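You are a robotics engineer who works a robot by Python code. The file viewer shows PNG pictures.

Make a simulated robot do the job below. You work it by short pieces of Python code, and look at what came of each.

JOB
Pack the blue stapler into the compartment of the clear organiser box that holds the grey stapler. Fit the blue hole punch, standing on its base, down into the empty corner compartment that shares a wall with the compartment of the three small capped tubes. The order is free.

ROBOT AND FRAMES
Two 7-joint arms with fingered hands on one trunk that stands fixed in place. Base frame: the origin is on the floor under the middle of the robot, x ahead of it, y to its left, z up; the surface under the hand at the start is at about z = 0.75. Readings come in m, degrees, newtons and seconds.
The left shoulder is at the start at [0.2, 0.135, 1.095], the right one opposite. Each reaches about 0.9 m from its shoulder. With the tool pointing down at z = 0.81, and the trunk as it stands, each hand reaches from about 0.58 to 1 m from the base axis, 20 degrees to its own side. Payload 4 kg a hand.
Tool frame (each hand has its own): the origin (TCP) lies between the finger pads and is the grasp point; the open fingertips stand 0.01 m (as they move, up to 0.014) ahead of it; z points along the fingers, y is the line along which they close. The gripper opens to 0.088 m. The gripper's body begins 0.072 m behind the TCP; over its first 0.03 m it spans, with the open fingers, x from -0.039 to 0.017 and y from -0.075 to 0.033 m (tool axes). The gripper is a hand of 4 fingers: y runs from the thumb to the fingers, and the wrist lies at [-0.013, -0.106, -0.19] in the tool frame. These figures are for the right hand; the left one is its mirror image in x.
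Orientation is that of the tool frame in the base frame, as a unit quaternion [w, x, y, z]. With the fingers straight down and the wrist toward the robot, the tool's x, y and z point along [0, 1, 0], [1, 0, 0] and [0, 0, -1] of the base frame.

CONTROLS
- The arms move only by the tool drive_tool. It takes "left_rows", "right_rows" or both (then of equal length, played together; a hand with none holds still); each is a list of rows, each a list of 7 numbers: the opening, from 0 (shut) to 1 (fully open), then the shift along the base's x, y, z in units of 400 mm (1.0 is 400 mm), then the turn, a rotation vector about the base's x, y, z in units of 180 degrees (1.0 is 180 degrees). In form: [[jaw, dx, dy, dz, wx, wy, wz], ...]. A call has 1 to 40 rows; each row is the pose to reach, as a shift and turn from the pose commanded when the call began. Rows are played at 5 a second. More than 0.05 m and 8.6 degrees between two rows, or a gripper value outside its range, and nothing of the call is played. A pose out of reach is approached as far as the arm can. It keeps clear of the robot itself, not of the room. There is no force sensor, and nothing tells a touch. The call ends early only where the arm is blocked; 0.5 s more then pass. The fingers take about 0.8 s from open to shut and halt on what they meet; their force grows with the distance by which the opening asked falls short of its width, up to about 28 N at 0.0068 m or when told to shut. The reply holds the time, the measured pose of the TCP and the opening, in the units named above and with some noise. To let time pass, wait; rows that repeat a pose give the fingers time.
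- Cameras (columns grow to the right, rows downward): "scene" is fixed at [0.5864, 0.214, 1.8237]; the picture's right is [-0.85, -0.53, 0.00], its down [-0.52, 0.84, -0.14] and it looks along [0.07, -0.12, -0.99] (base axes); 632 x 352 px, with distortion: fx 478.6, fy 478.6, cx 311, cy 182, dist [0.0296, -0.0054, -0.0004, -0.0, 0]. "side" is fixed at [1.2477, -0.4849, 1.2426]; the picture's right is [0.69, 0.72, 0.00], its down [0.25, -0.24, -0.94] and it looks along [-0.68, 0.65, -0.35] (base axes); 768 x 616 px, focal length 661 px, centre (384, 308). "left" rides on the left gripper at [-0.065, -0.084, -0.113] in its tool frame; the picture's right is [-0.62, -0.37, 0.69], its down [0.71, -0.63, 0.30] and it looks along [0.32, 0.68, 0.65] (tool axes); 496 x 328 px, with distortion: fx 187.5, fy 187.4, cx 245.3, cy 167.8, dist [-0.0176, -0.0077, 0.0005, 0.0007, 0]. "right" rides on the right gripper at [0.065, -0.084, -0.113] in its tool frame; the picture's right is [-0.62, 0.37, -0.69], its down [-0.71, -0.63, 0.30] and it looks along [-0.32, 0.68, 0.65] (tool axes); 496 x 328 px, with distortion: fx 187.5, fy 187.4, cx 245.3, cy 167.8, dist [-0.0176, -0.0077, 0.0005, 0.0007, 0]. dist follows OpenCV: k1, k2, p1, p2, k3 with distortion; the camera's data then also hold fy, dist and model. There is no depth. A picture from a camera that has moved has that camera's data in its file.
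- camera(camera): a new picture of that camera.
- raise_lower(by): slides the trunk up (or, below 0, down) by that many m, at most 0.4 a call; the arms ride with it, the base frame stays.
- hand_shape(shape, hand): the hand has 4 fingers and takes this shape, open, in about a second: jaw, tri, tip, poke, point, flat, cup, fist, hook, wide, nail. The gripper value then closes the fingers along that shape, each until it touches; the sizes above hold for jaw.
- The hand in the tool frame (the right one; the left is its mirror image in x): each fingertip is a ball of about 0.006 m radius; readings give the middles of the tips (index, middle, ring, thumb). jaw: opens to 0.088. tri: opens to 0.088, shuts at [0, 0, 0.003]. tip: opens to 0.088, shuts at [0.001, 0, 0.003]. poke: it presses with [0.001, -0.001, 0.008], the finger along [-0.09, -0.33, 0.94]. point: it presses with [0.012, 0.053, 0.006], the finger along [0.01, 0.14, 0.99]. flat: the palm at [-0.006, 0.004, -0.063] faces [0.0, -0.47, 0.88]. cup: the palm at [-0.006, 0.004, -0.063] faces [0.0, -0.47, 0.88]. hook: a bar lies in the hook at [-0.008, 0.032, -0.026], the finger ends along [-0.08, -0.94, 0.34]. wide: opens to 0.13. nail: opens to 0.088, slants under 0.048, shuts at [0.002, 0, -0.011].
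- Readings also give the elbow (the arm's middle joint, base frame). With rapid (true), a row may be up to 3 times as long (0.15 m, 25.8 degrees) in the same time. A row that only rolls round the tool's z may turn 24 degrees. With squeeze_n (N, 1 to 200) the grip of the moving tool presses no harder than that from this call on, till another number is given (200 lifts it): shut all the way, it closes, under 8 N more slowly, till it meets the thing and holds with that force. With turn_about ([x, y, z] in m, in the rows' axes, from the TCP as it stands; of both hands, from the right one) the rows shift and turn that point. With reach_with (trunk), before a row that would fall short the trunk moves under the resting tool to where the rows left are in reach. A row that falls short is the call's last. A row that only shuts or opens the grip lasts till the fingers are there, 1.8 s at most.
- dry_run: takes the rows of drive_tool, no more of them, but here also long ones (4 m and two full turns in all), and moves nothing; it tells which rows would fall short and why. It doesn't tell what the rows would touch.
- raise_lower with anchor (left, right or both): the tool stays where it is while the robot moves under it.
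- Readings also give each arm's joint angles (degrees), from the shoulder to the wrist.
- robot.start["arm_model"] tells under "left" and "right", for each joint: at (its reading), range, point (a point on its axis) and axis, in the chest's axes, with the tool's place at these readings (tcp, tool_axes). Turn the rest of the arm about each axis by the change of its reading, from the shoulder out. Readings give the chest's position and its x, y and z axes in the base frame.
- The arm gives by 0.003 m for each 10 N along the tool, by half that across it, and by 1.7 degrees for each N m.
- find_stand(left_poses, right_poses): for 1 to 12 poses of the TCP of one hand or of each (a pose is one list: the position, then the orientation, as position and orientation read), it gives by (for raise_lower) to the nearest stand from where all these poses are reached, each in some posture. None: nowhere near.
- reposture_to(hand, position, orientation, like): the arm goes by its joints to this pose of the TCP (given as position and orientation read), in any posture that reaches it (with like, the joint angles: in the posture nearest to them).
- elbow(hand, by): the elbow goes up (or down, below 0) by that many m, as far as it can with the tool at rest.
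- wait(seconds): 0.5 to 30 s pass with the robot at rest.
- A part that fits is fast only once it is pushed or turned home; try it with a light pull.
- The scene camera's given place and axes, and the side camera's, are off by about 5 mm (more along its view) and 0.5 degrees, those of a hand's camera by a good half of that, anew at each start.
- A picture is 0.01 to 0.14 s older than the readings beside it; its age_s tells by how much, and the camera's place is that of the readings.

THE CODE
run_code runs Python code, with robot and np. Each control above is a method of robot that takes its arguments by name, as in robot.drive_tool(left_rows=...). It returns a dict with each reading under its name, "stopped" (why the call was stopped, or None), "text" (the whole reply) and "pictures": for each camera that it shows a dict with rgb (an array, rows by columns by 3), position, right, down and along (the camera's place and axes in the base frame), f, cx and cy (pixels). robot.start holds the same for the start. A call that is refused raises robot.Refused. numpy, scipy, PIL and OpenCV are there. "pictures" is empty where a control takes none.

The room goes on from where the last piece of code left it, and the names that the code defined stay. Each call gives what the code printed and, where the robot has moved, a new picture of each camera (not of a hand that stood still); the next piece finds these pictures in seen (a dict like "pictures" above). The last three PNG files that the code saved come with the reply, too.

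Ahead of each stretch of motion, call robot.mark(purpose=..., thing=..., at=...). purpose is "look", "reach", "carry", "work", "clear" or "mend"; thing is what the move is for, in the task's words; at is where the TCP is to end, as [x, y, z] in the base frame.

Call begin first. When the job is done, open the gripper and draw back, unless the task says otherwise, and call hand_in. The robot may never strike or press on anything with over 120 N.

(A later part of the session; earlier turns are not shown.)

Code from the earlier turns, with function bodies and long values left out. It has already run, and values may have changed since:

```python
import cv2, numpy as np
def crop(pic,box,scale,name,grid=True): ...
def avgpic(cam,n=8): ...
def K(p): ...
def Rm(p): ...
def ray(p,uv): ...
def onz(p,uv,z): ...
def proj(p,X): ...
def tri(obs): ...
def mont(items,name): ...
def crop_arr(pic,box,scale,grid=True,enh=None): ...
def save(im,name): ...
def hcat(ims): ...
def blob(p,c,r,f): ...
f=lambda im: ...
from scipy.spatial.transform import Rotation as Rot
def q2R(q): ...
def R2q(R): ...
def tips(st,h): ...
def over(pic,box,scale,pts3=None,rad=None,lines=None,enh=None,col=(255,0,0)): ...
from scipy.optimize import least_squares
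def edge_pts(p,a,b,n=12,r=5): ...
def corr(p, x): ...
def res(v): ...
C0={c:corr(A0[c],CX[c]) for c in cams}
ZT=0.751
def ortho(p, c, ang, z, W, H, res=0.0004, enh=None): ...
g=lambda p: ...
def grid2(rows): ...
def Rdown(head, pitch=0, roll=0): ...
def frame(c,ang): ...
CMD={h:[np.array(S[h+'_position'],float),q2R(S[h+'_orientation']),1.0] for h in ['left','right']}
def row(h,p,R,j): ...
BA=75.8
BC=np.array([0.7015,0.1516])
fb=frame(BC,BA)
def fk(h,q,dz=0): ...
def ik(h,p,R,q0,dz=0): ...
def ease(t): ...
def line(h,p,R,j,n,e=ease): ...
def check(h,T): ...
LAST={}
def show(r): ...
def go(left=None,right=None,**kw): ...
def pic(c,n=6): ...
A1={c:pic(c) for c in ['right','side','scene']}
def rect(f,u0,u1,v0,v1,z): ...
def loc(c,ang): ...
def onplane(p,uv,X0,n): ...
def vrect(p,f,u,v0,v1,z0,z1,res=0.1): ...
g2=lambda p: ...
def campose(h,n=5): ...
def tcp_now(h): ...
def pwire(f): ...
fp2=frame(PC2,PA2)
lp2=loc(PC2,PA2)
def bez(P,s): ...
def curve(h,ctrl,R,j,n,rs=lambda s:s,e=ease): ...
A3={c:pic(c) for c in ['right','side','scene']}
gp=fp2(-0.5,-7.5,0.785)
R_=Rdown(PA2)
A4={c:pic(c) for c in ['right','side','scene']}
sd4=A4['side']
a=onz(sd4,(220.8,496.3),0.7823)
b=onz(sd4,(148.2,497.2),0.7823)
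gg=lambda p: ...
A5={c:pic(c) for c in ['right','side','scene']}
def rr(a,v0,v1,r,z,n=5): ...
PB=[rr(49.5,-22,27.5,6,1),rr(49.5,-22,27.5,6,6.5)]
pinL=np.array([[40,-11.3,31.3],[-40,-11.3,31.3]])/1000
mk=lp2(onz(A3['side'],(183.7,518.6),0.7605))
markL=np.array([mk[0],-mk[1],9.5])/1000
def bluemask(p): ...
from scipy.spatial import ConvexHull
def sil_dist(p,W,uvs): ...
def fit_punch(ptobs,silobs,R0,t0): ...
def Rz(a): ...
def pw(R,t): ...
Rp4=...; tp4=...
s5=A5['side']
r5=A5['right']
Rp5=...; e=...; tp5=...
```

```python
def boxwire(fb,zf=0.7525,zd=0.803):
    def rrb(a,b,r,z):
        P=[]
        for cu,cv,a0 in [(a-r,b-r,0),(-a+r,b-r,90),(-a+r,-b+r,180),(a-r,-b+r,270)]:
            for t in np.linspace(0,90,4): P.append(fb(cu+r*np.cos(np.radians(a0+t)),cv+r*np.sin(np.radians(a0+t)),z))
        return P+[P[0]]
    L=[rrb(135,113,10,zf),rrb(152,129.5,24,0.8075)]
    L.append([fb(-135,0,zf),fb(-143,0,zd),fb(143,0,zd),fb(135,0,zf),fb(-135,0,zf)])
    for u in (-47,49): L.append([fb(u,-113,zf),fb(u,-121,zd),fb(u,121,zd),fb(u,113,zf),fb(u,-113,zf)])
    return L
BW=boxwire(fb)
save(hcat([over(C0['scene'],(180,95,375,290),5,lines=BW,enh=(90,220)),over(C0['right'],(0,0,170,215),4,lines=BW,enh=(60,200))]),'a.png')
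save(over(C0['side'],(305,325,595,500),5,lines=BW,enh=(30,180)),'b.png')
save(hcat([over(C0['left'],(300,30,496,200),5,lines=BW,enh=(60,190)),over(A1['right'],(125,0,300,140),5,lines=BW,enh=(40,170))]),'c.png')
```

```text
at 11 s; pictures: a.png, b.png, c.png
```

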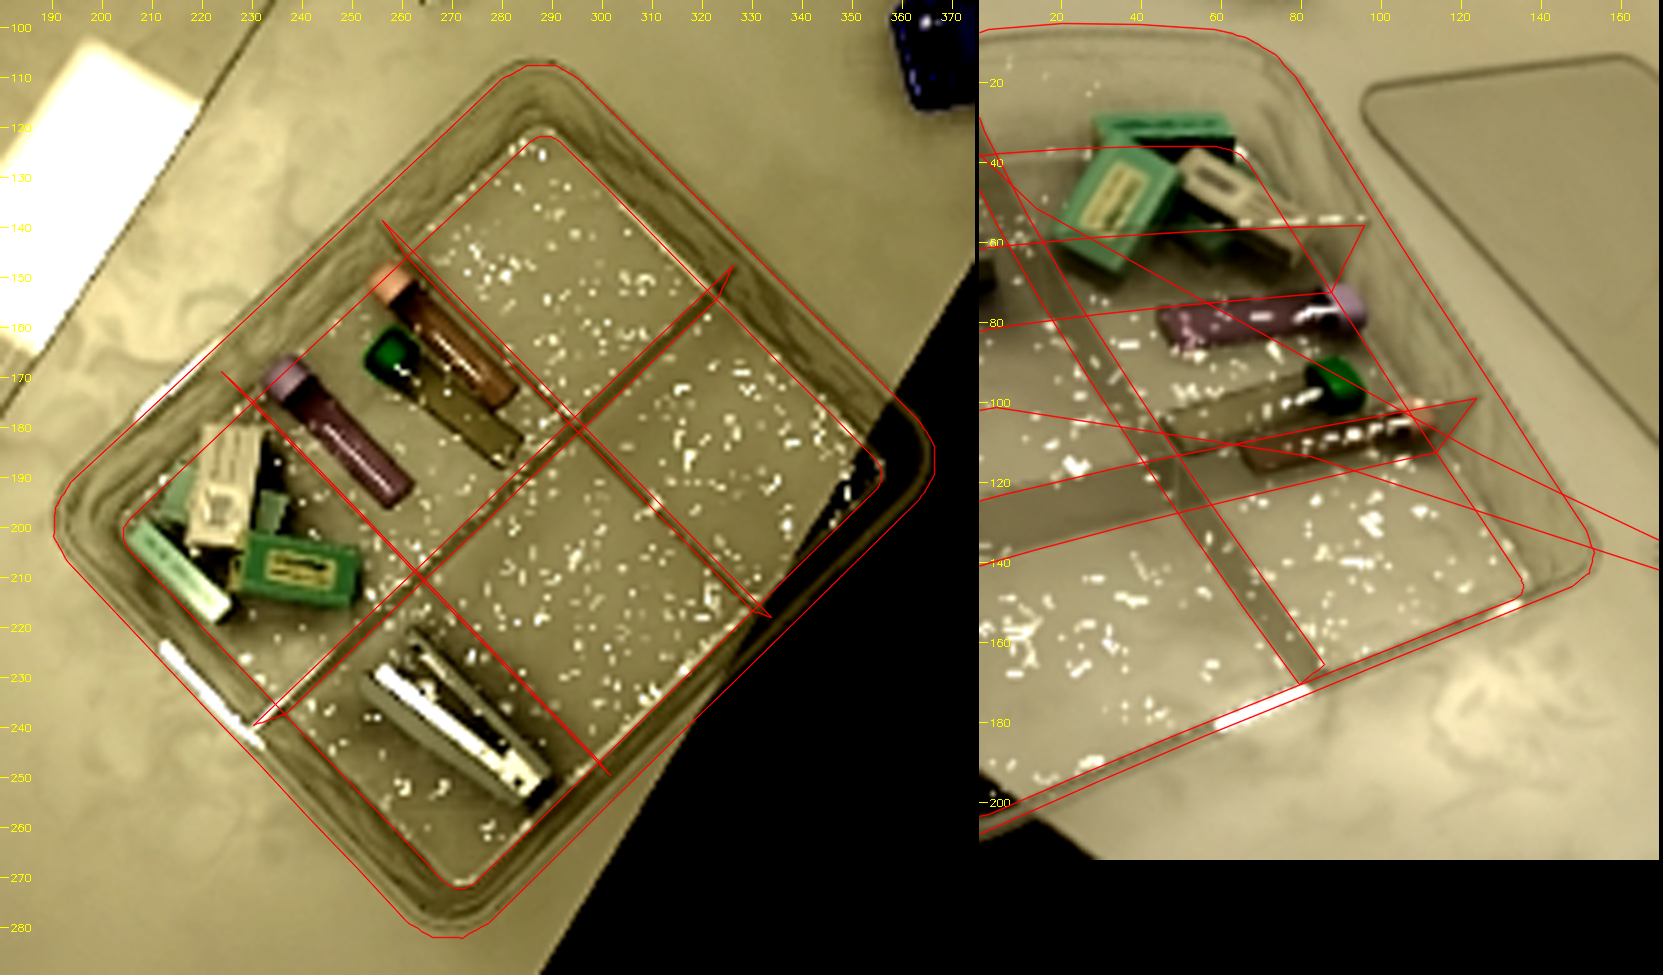

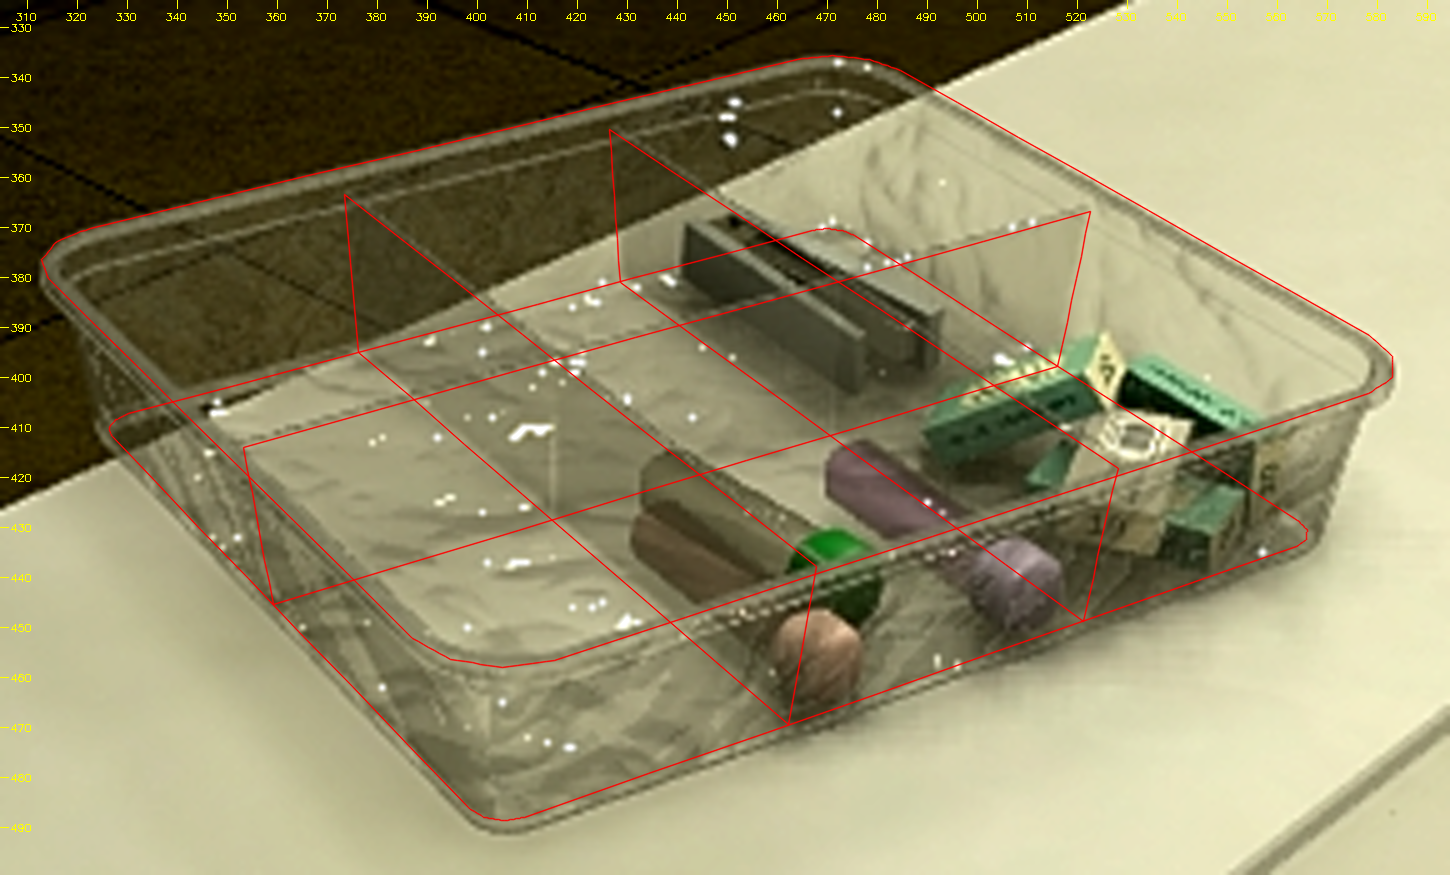

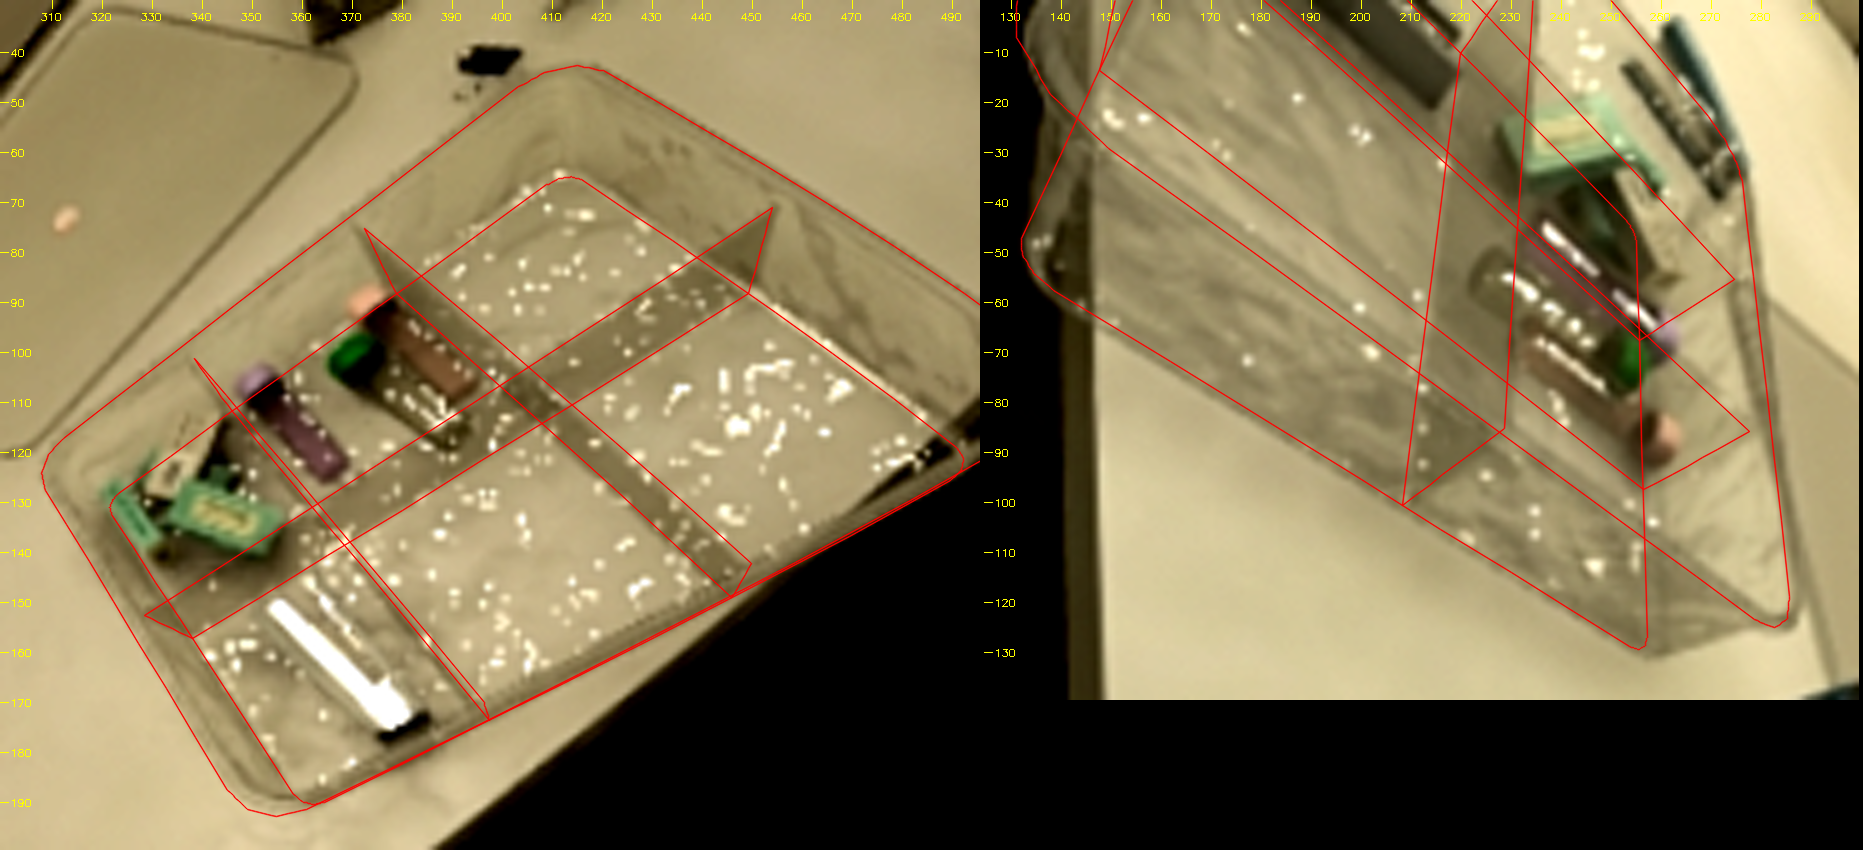

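```python
def hand_pose(h): return np.array(LAST[h+'_position']),q2R(LAST[h+'_orientation'])
ph,Rh=hand_pose('right')
HR=Rh.T@Rp5; Ht=Rh.T@(tp5-ph); print('punch in hand',Ht*1000)
def tcp_for(Rp,tp,HR,Ht):
    Rh=Rp@HR.T; return tp-Rh@Ht,Rh
Rgoal=Rz(BA-90)@Rot.from_euler('x',2,degrees=True).as_matrix()
pA,RA=tcp_for(Rgoal,fb(-88,58.5,0.826),HR,Ht)
pB,RB=tcp_for(Rgoal,fb(-88,58.5,0.753),HR,Ht)
print(pA,pB,RA[:,2])
p0=CMD['right'][0]
T=curve('right',[p0+[0.006,0.015,0.065],pA+[-0.02,-0.06,0.025],pA],RA,0.0,15)
lb=loc(BC,BA)
for p,R,j in T:
    W=np.vstack(PB)@(R@HR).T+p+R@Ht; Wl=np.array([lb(w) for w in W]); print(p.round(3),'max u',Wl[:,0].max().round(),'min z',Wl[:,2].min().round())
print(check('right',T))
print(robot.dry_run(right_rows=[row('right',*t) for t in T+[(pB,RB,0)]])['text'])
```

```text
punch in hand [-5.2678  4.2731 35.2502]
[0.7355 0.0626 0.8603] [0.7355 0.0626 0.7873] [-0.0625 -0.136  -0.9887]
[ 0.629 -0.205  0.817] max u -311.0 min z 777.0
[ 0.63  -0.202  0.823] max u -309.0 min z 783.0
[ 0.632 -0.196  0.832] max u -304.0 min z 792.0
[ 0.637 -0.185  0.842] max u -293.0 min z 803.0
[ 0.645 -0.166  0.853] max u -275.0 min z 814.0
[ 0.656 -0.139  0.862] max u -250.0 min z 824.0
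[ 0.67  -0.106  0.869] max u -219.0 min z 832.0
[ 0.684 -0.07   0.873] max u -185.0 min z 836.0
[ 0.699 -0.034  0.874] max u -151.0 min z 838.0
[ 0.711 -0.002  0.873] max u -122.0 min z 837.0
[0.721 0.023 0.87 ] max u -99.0 min z 835.0
[0.728 0.042 0.867] max u -83.0 min z 832.0
[0.733 0.054 0.863] max u -73.0 min z 829.0
[0.735 0.061 0.861] max u -68.0 min z 827.0
[0.735 0.063 0.86 ] max u -66.0 min z 826.0
(np.float64(0.0391), np.float64(6.27))
every row is in reach
right fingertips at the last pose, as now bent (base frame): [[0.759, 0.065, 0.784], [0.771, 0.048, 0.785], [0.731, 0.05, 0.846], [0.706, 0.068, 0.786]]
at 11 s; pictures: scene, side
```

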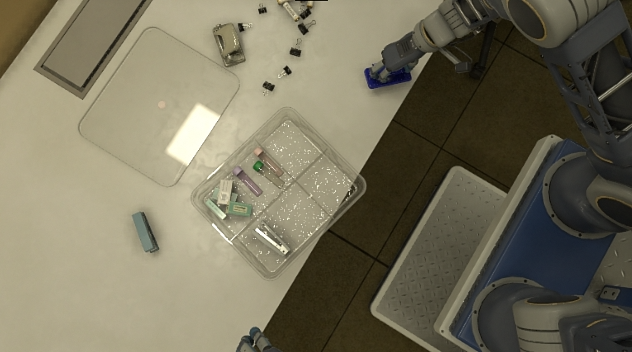

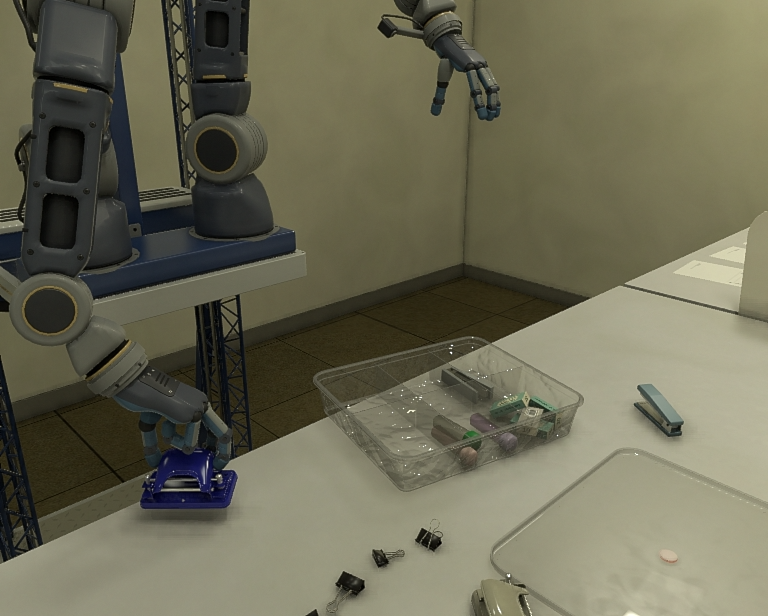

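```python
robot.mark(purpose='carry',thing='blue hole punch',at=[float(x) for x in pB])
r=go(right=T)
A6={c:pic(c) for c in ['right','side','scene']}
ph,Rh=hand_pose('right'); Rp6=Rh@HR; tp6=ph+Rh@Ht
BC=BC+np.array([np.sin(np.radians(BA)),-np.cos(np.radians(BA))])*0.0015; fb=frame(BC,BA); lb=loc(BC,BA); BW=boxwire(fb)
save(hcat([crop_arr(gg(r5),(160,145,285,290),6),crop_arr(gg(A6['right']),(160,145,285,290),6)]),'a.png')
save(over(gg(A6['side']),(335,330,505,500),7,lines=pw(Rp6,tp6)),'b.png')
BWc=[[fb(-47,0,z),fb(-135-d,0,z),fb(-135-d,113+d,z),fb(-47,113+d,z),fb(-47,0,z)] for z,d in [(0.7525,0),(0.803,8)]]
save(over(gg(A6['right']),(80,100,320,328),5,lines=BWc),'c.png')
```

```text
right max step (np.float64(0.0391), np.float64(6.27))
left [0.5392 0.3558 1.157 ] err mm [ 0.2 -0.7 -0.4] deg [0. 0. 0.] w 0.0875 [39.3, -1.6, -5.9, 117.8, 38.6, 42.9, -69.3]
   tips [[-0.0046, 0.0487, 0.0022], [0.0082, 0.0503, 0.0028], [0.023, 0.0496, 0.0004], [-0.0007, -0.05, 0.0006]]
right [0.7346 0.0618 0.8608] err mm [-0.9 -0.8  0.5] deg [0.07 0.08 0.11] w 0.0458 [-45.4, 51.3, -25.1, 99.7, 137.2, -12.9, -99.8]
   tips [[0.0072, 0.0216, 0.0027], [-0.0067, 0.0376, 0.0032], [-0.0218, -0.0026, -0.0556], [-0.0006, -0.0304, 0.0019]]
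stopped None clock 14.7 chest [0.2011, 0.0002, 1.0939]
at 15 s; pictures: scene, right, side, a.png, b.png, c.png
```

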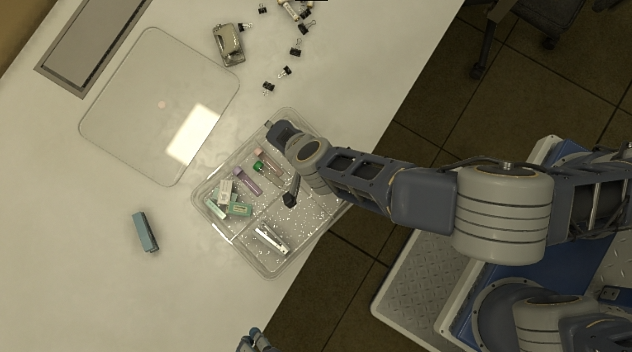

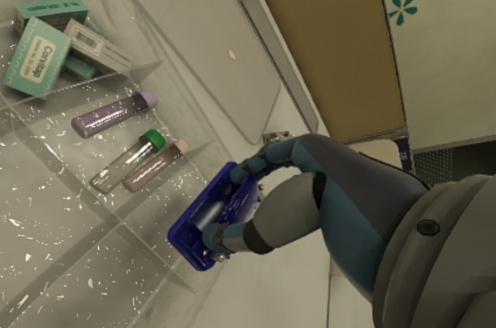

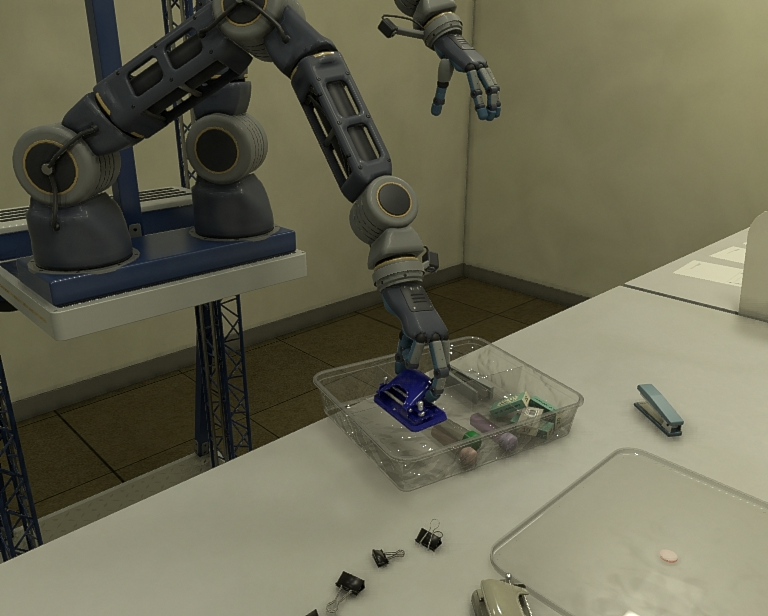

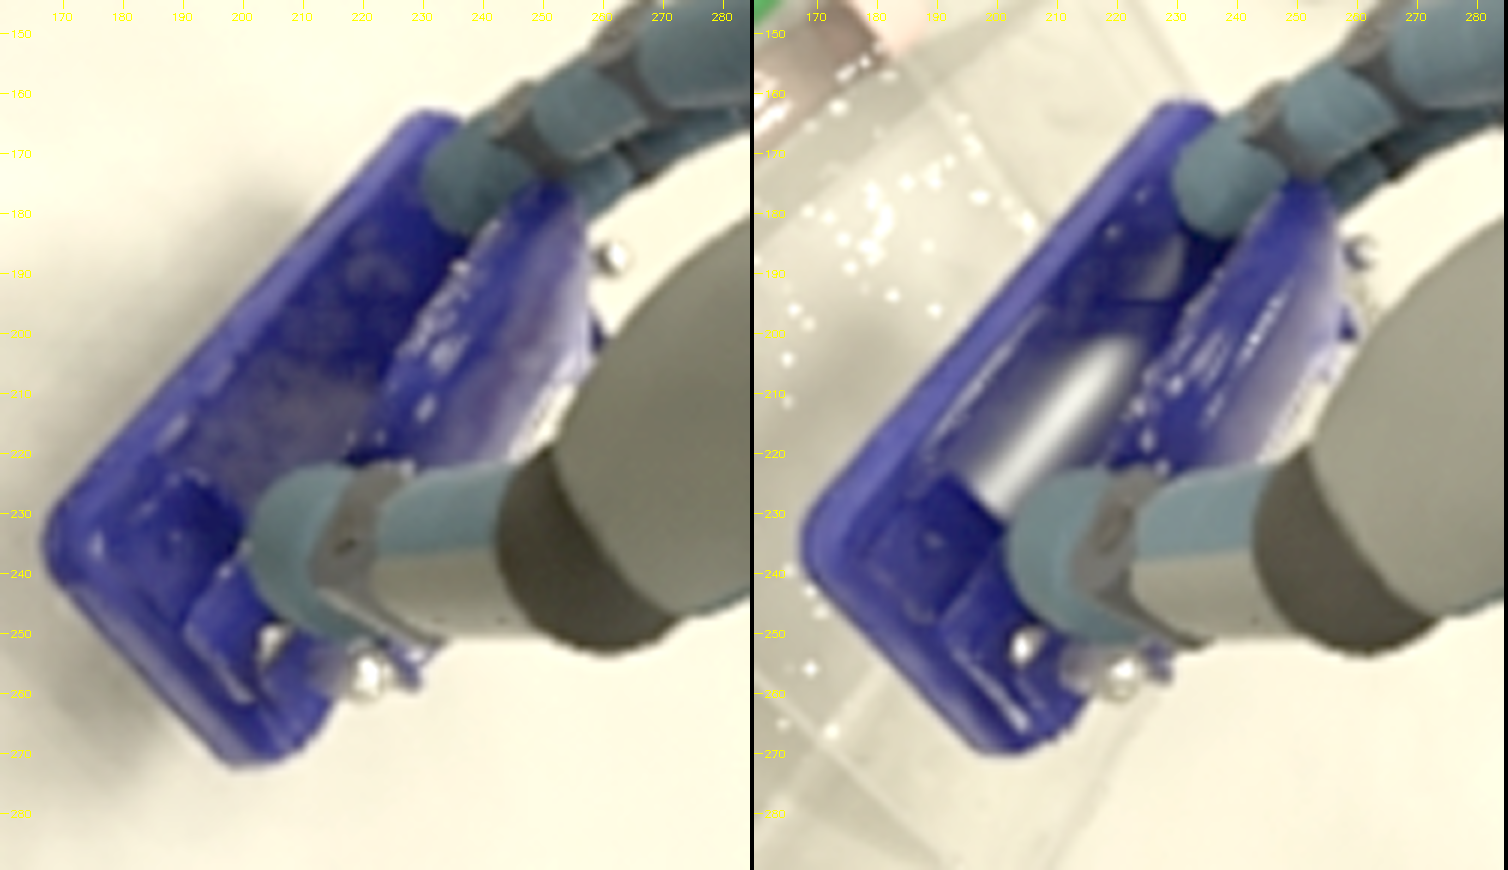

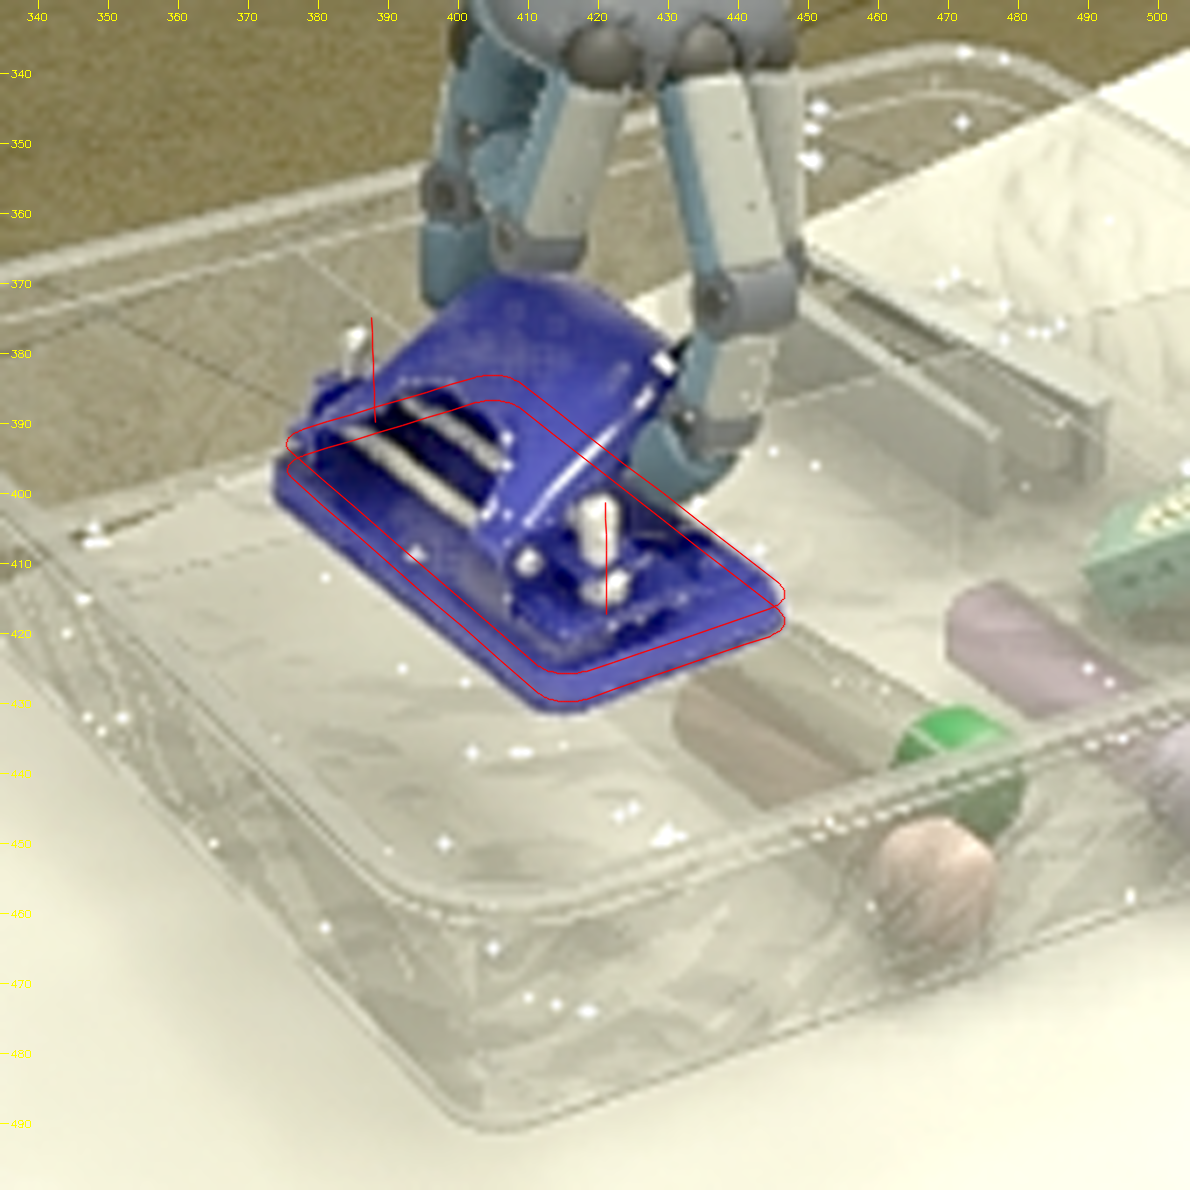

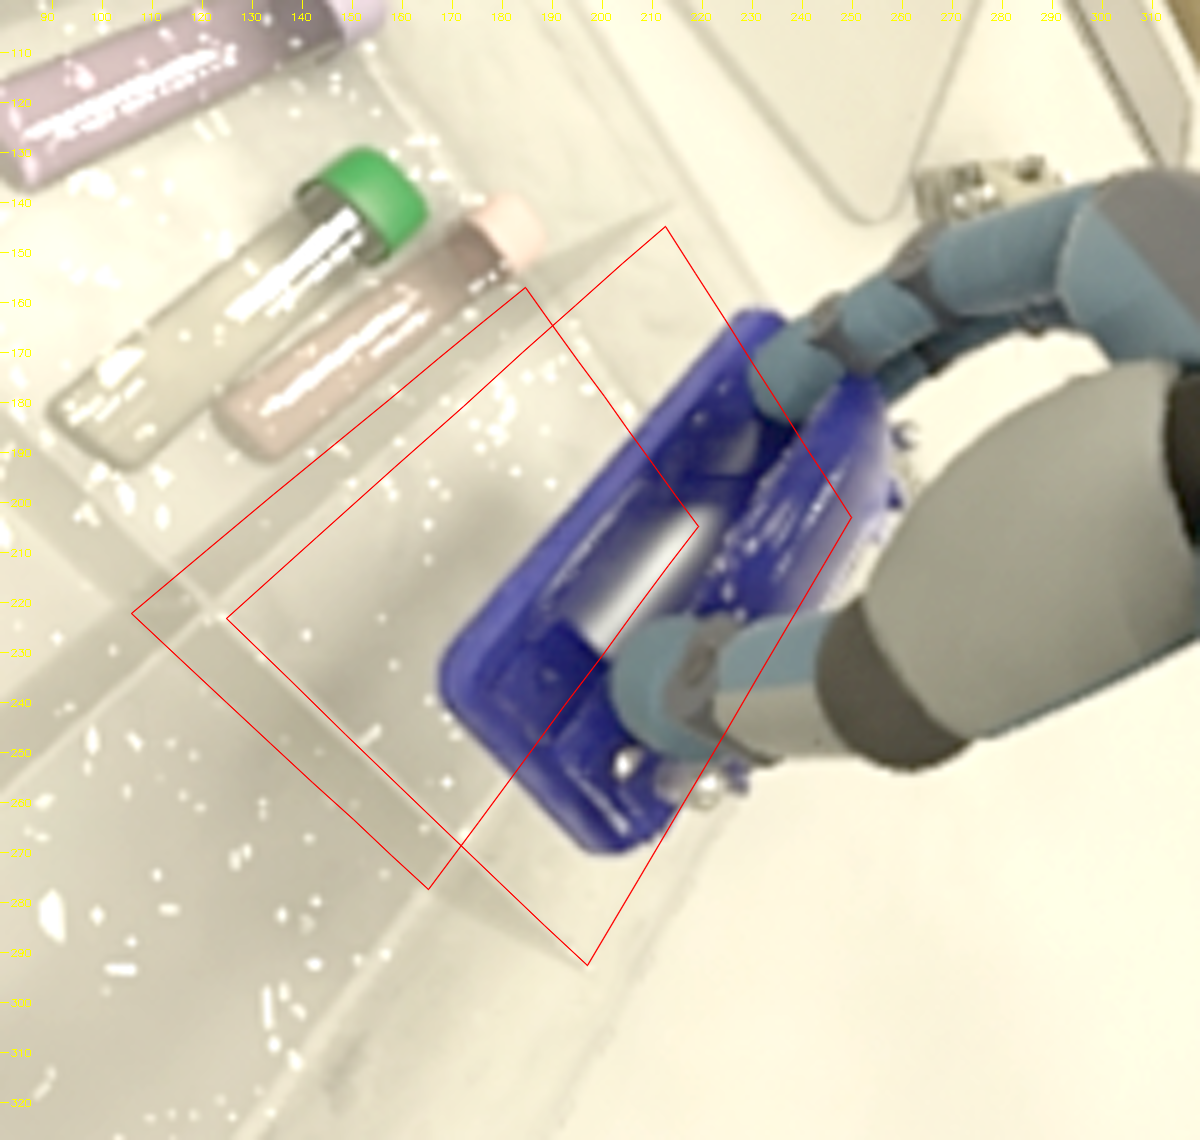

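```python
s6=A6['side'];r6=A6['right']
Rp6b,tp6b,e=fit_punch([(s6,pinL[0],(420.3,403.3)),(s6,pinL[1],(385.5,378.8)),(s6,markL,(394,408.5)),(r6,pinL[0],(260.7,186.5)),(r6,pinL[1],(220.7,257.2))],
   [(s6,[(380,406.5),(405,426.8),(425,429),(442,423),(440,408)]),(r6,[(220,169),(180,216),(174,247),(191,265)])],Rp6,tp6)
print(Rot.from_matrix(Rp6b).as_euler('ZYX',degrees=True),lb(tp6b),lb(tp6),e)
W=np.array([lb(w) for w in PB[0]@Rp6b.T+tp6b]); print(W.min(0),W.max(0))
# walls as the hand camera sees them
print('divider top',lb(onz(r6,(150,247),0.803)),lb(onz(r6,(123,223),0.803)),lb(onz(r6,(214,140.5),0.803)),lb(onz(r6,(196,292.5),0.803)))
print('floor',lb(onz(r6,(104,222),0.7525)),lb(onz(r6,(205,181),0.7525)),lb(onz(r6,(165,277),0.7525)),lb(onz(r6,(152,112),0.7525)))
save(over(gg(s6),(335,330,505,500),7,lines=pw(Rp6b,tp6b)),'b.png')
```

```text
[-12.3859  -1.3364   4.4321] [-88.7951  57.2423 823.473 ] [-88.9532  56.3067 826.527 ] [ 1.   0.1  0.7 -0.2  0.4  0.9 -0.5  1.1 -0.5  1.   1.   1.6 -0.5  0.4  0.7  0.7  0.6  0.1  0.7]
[-117.6522    7.226   821.3124] [-65.5744 107.4006 827.2022]
divider top [-75.5912   0.3949 803.    ] [-45.9403  -0.732  803.    ] [-44.2785 126.9259 803.    ] [-141.8837   -0.4156  803.    ]
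floor [-45.8003  -0.875  752.5   ] [-92.0563 117.3011 752.5   ] [-134.4657    0.0261  752.5   ] [ 19.9533 112.9246 752.5   ]
at 15 s; pictures: b.png
```

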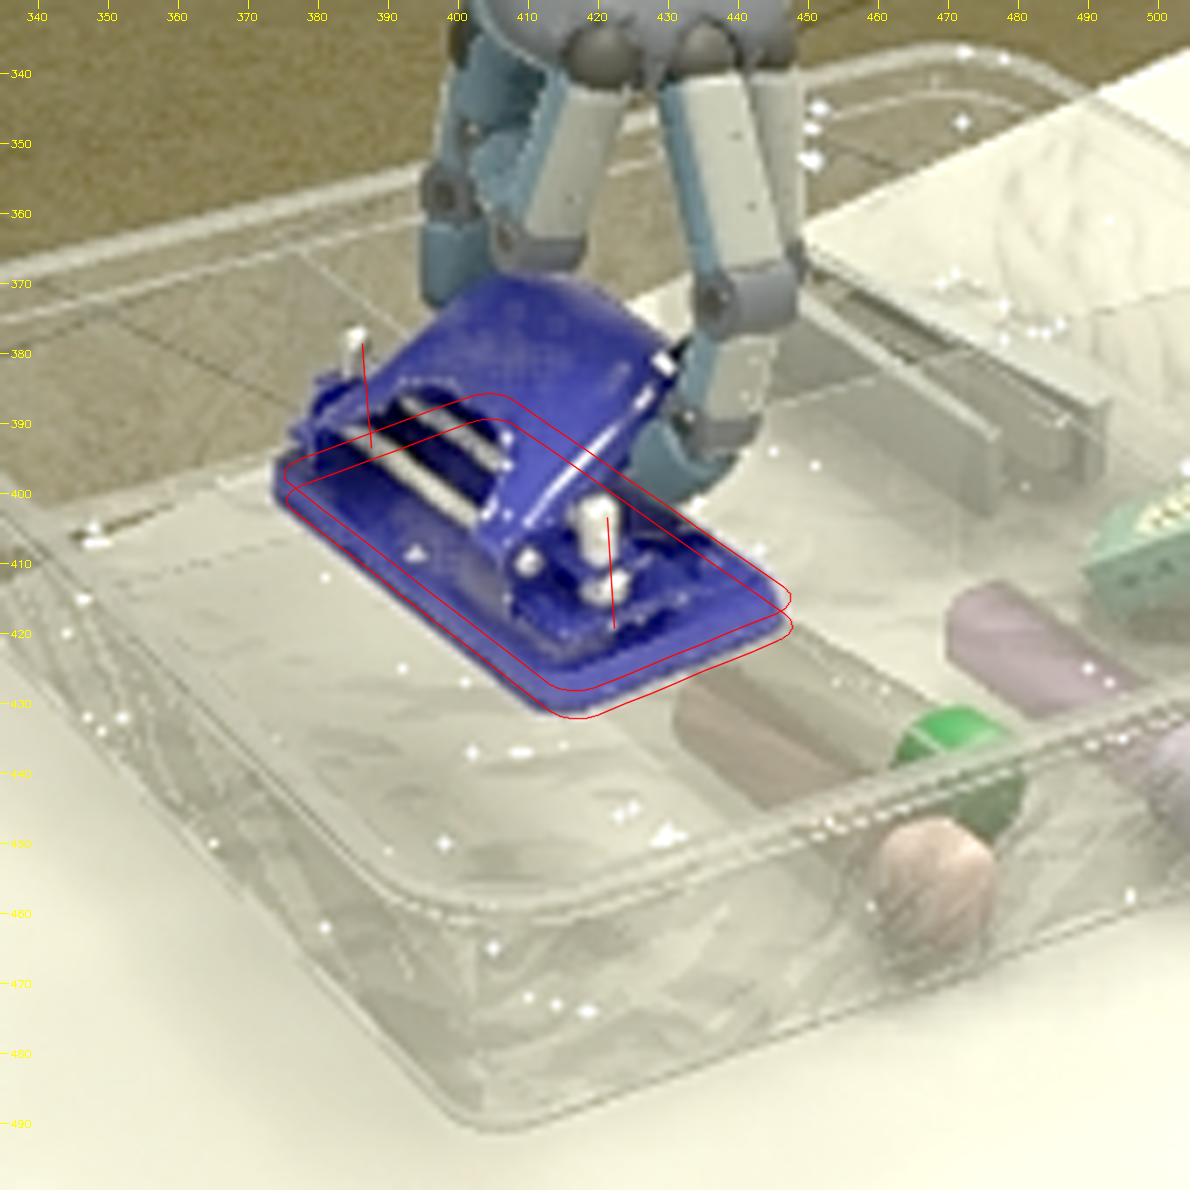

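```python
ph,Rh=hand_pose('right')
HR=Rh.T@Rp6b; Ht=Rh.T@(tp6b+[0,0,0.0008]-ph); print(Ht*1000)
Rgoal=Rz(BA-90+0.3)@Rot.from_euler('x',1.5,degrees=True).as_matrix()
pB,RB=tcp_for(Rgoal,fb(-88.5,57.5,0.7515),HR,Ht)
print(pB,CMD['right'][0],RB[:,2])
pB=pB+np.array([0.0005,0.0005,0])
T=curve('right',[pB+[0,0,0.05],pB+[0,0,0.015],pB],RB,0.0,9,rs=lambda s:2.5*s)
print(robot.dry_run(right_rows=[row('right',*t) for t in T])['text'])
robot.mark(purpose='carry',thing='blue hole punch',at=[float(x) for x in pB])
r=go(right=T)
A7={c:pic(c) for c in ['right','side','scene']}
ph,Rh=hand_pose('right'); Rp7=Rh@HR; tp7=ph+Rh@Ht; print(lb(tp7))
save(hcat([crop_arr(gg(r6),(160,145,285,290),6),over(gg(A7['right']),(140,130,290,300),5,lines=BWc)]),'a.png')
save(over(gg(A7['side']),(335,350,505,500),7,lines=pw(Rp7,tp7)),'b.png')
```

```text
[-4.8667  5.3086 37.4291]
[0.7365 0.0637 0.7876] [0.7355 0.0626 0.8603] [-0.1016 -0.1764 -0.9791]
every row is in reach
right fingertips at the last pose, as now bent (base frame): [[0.759, 0.066, 0.783], [0.773, 0.049, 0.785], [0.736, 0.054, 0.847], [0.707, 0.069, 0.789]]
right max step (np.float64(0.014), np.float64(1.32))
left [0.5392 0.3558 1.157 ] err mm [ 0.2 -0.7 -0.4] deg [0. 0. 0.] w 0.0875 [39.3, -1.6, -5.9, 117.8, 38.6, 42.9, -69.3]
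   tips [[-0.0046, 0.0487, 0.0022], [0.0082, 0.0503, 0.0028], [0.023, 0.0496, 0.0004], [-0.0007, -0.05, 0.0006]]
right [0.7366 0.0644 0.7882] err mm [-0.4  0.2  0.6] deg [ 0.05 -0.08 -0.07] w 0.0446 [-44.8, 61.7, -24.0, 93.5, 135.9, -13.9, -94.7]
   tips [[0.007, 0.0196, 0.0021], [-0.0074, 0.039, 0.0023], [-0.0218, -0.0026, -0.0556], [-0.0004, -0.0293, 0.0015]]
stopped None clock 17.0 chest [0.2011, 0.0002, 1.094]
[-87.7285  57.4645 752.1318]
at 17 s; pictures: scene, right, side, a.png, b.png
```

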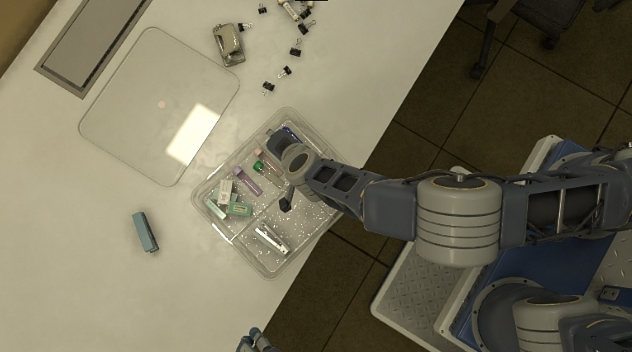

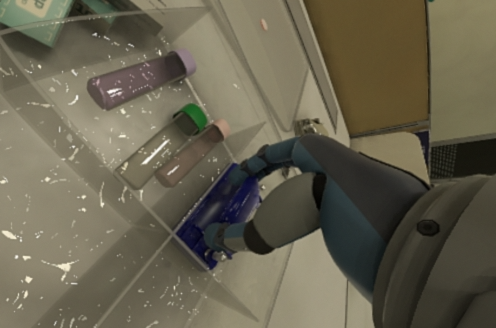

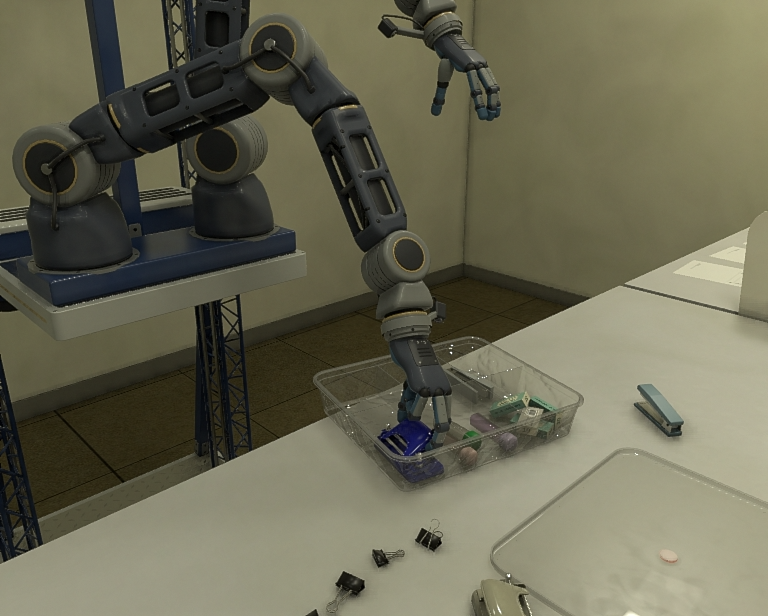

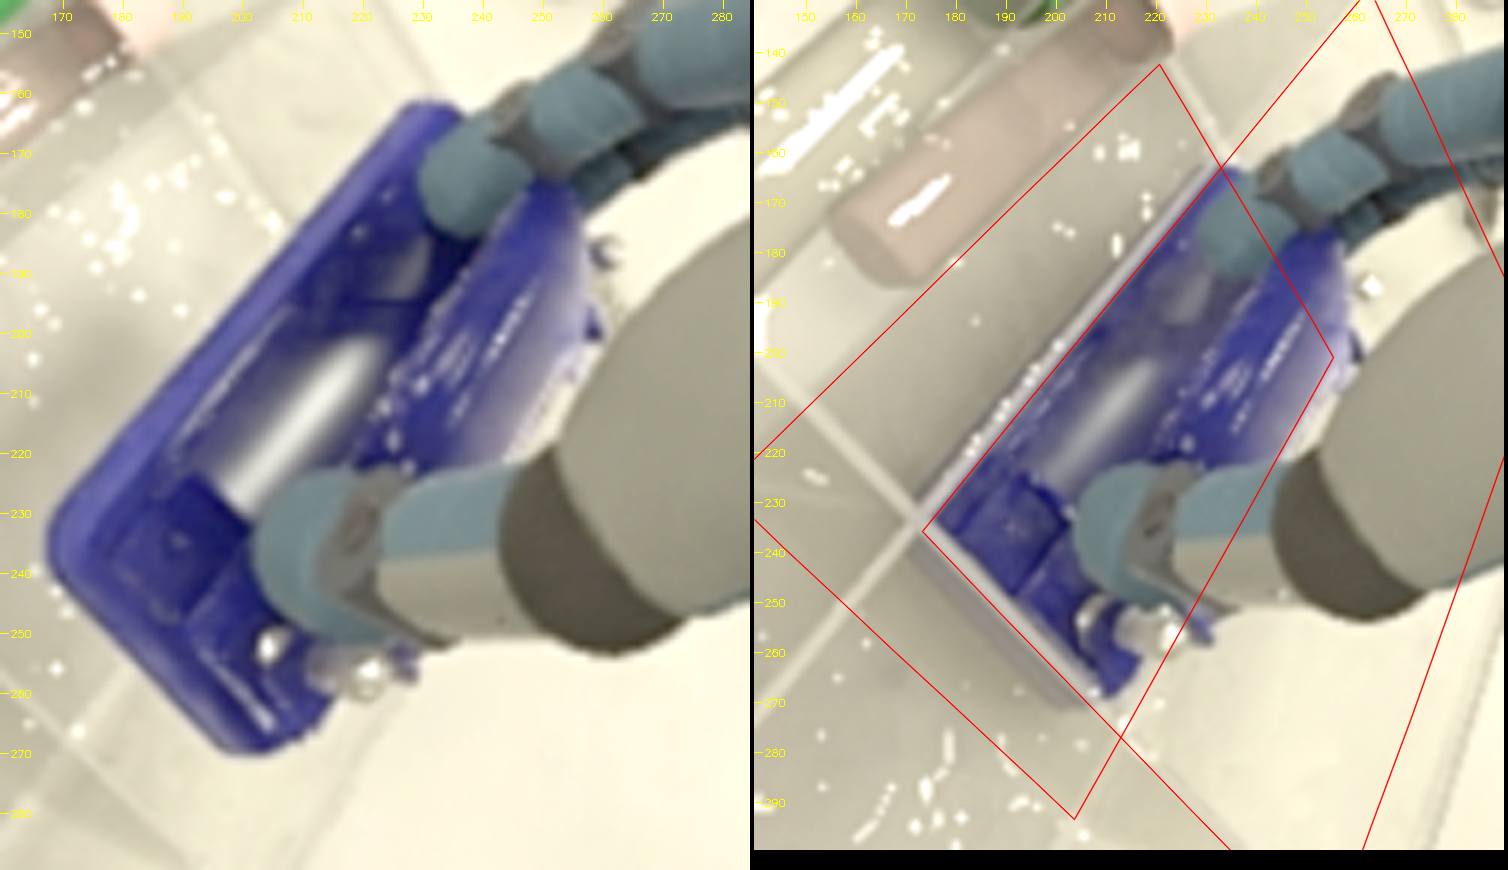

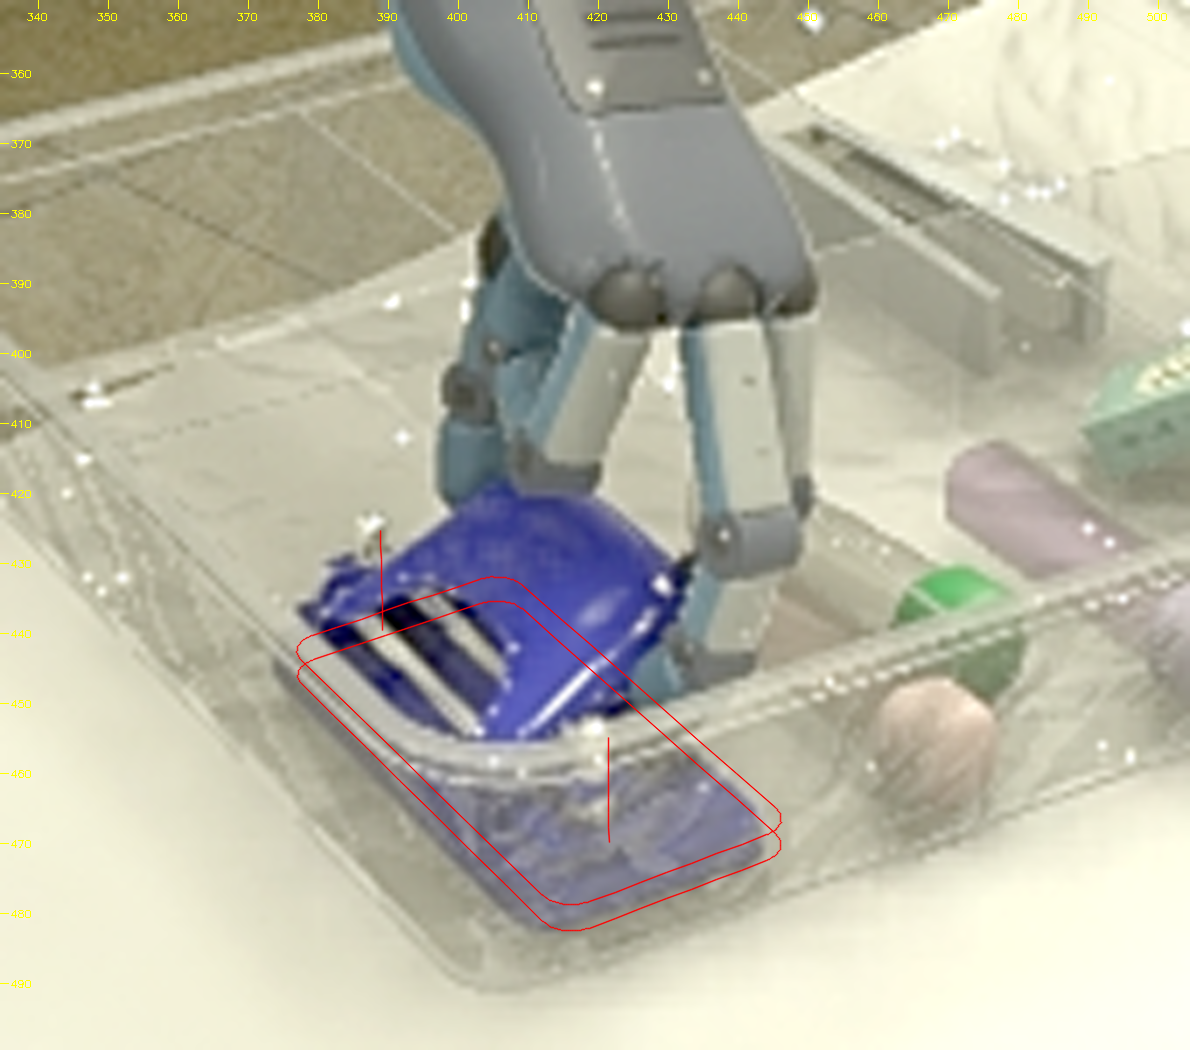

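```python
p0,R0,_=CMD['right']
pr=p0+(fb(0,4.0,0)-fb(0,0,0))
robot.mark(purpose='clear',thing='blue hole punch',at=[0.66,-0.12,1.0])
r=go(right=[(p0+(pr-p0)*0.4,R0,0.68),(pr,R0,0.79),(pr,R0,0.79)])
A8={c:pic(c) for c in ['right','side']}
print([lb(t).round(1) for t in tips(LAST,'right')])
save(hcat([crop_arr(gg(A8['side']),(355,380,475,500),7),crop_arr(gg(A8['right']),(140,130,290,300),5)]),'a.png')
```

```text
right max step (np.float64(0.0024), np.float64(0.0))
left [0.5393 0.3558 1.157 ] err mm [ 0.3 -0.7 -0.4] deg [0. 0. 0.] w 0.0875 [39.3, -1.6, -5.9, 117.8, 38.6, 42.9, -69.3]
   tips [[-0.0046, 0.0487, 0.0022], [0.0082, 0.0503, 0.0028], [0.023, 0.0496, 0.0004], [-0.0007, -0.05, 0.0006]]
right [0.7408 0.0624 0.7896] err mm [-0.1 -0.8  2. ] deg [ 0.06 -0.07  0.09] w 0.0754 [-44.1, 61.9, -23.5, 92.8, 135.7, -14.2, -95.0]
   tips [[0.0067, 0.0404, 0.0032], [-0.0074, 0.0477, 0.004], [-0.0207, -0.0051, -0.0507], [-0.0001, -0.0427, 0.0022]]
stopped None clock 18.0 chest [0.2011, 0.0002, 1.0939]
[array([-68.9,  98.2, 782.6]), array([-82.5, 106.3, 784. ]), array([-87.5,  57.4, 843.5]), array([-79.5,  15.8, 790.2])]
at 18 s; pictures: scene, right, side, a.png
```

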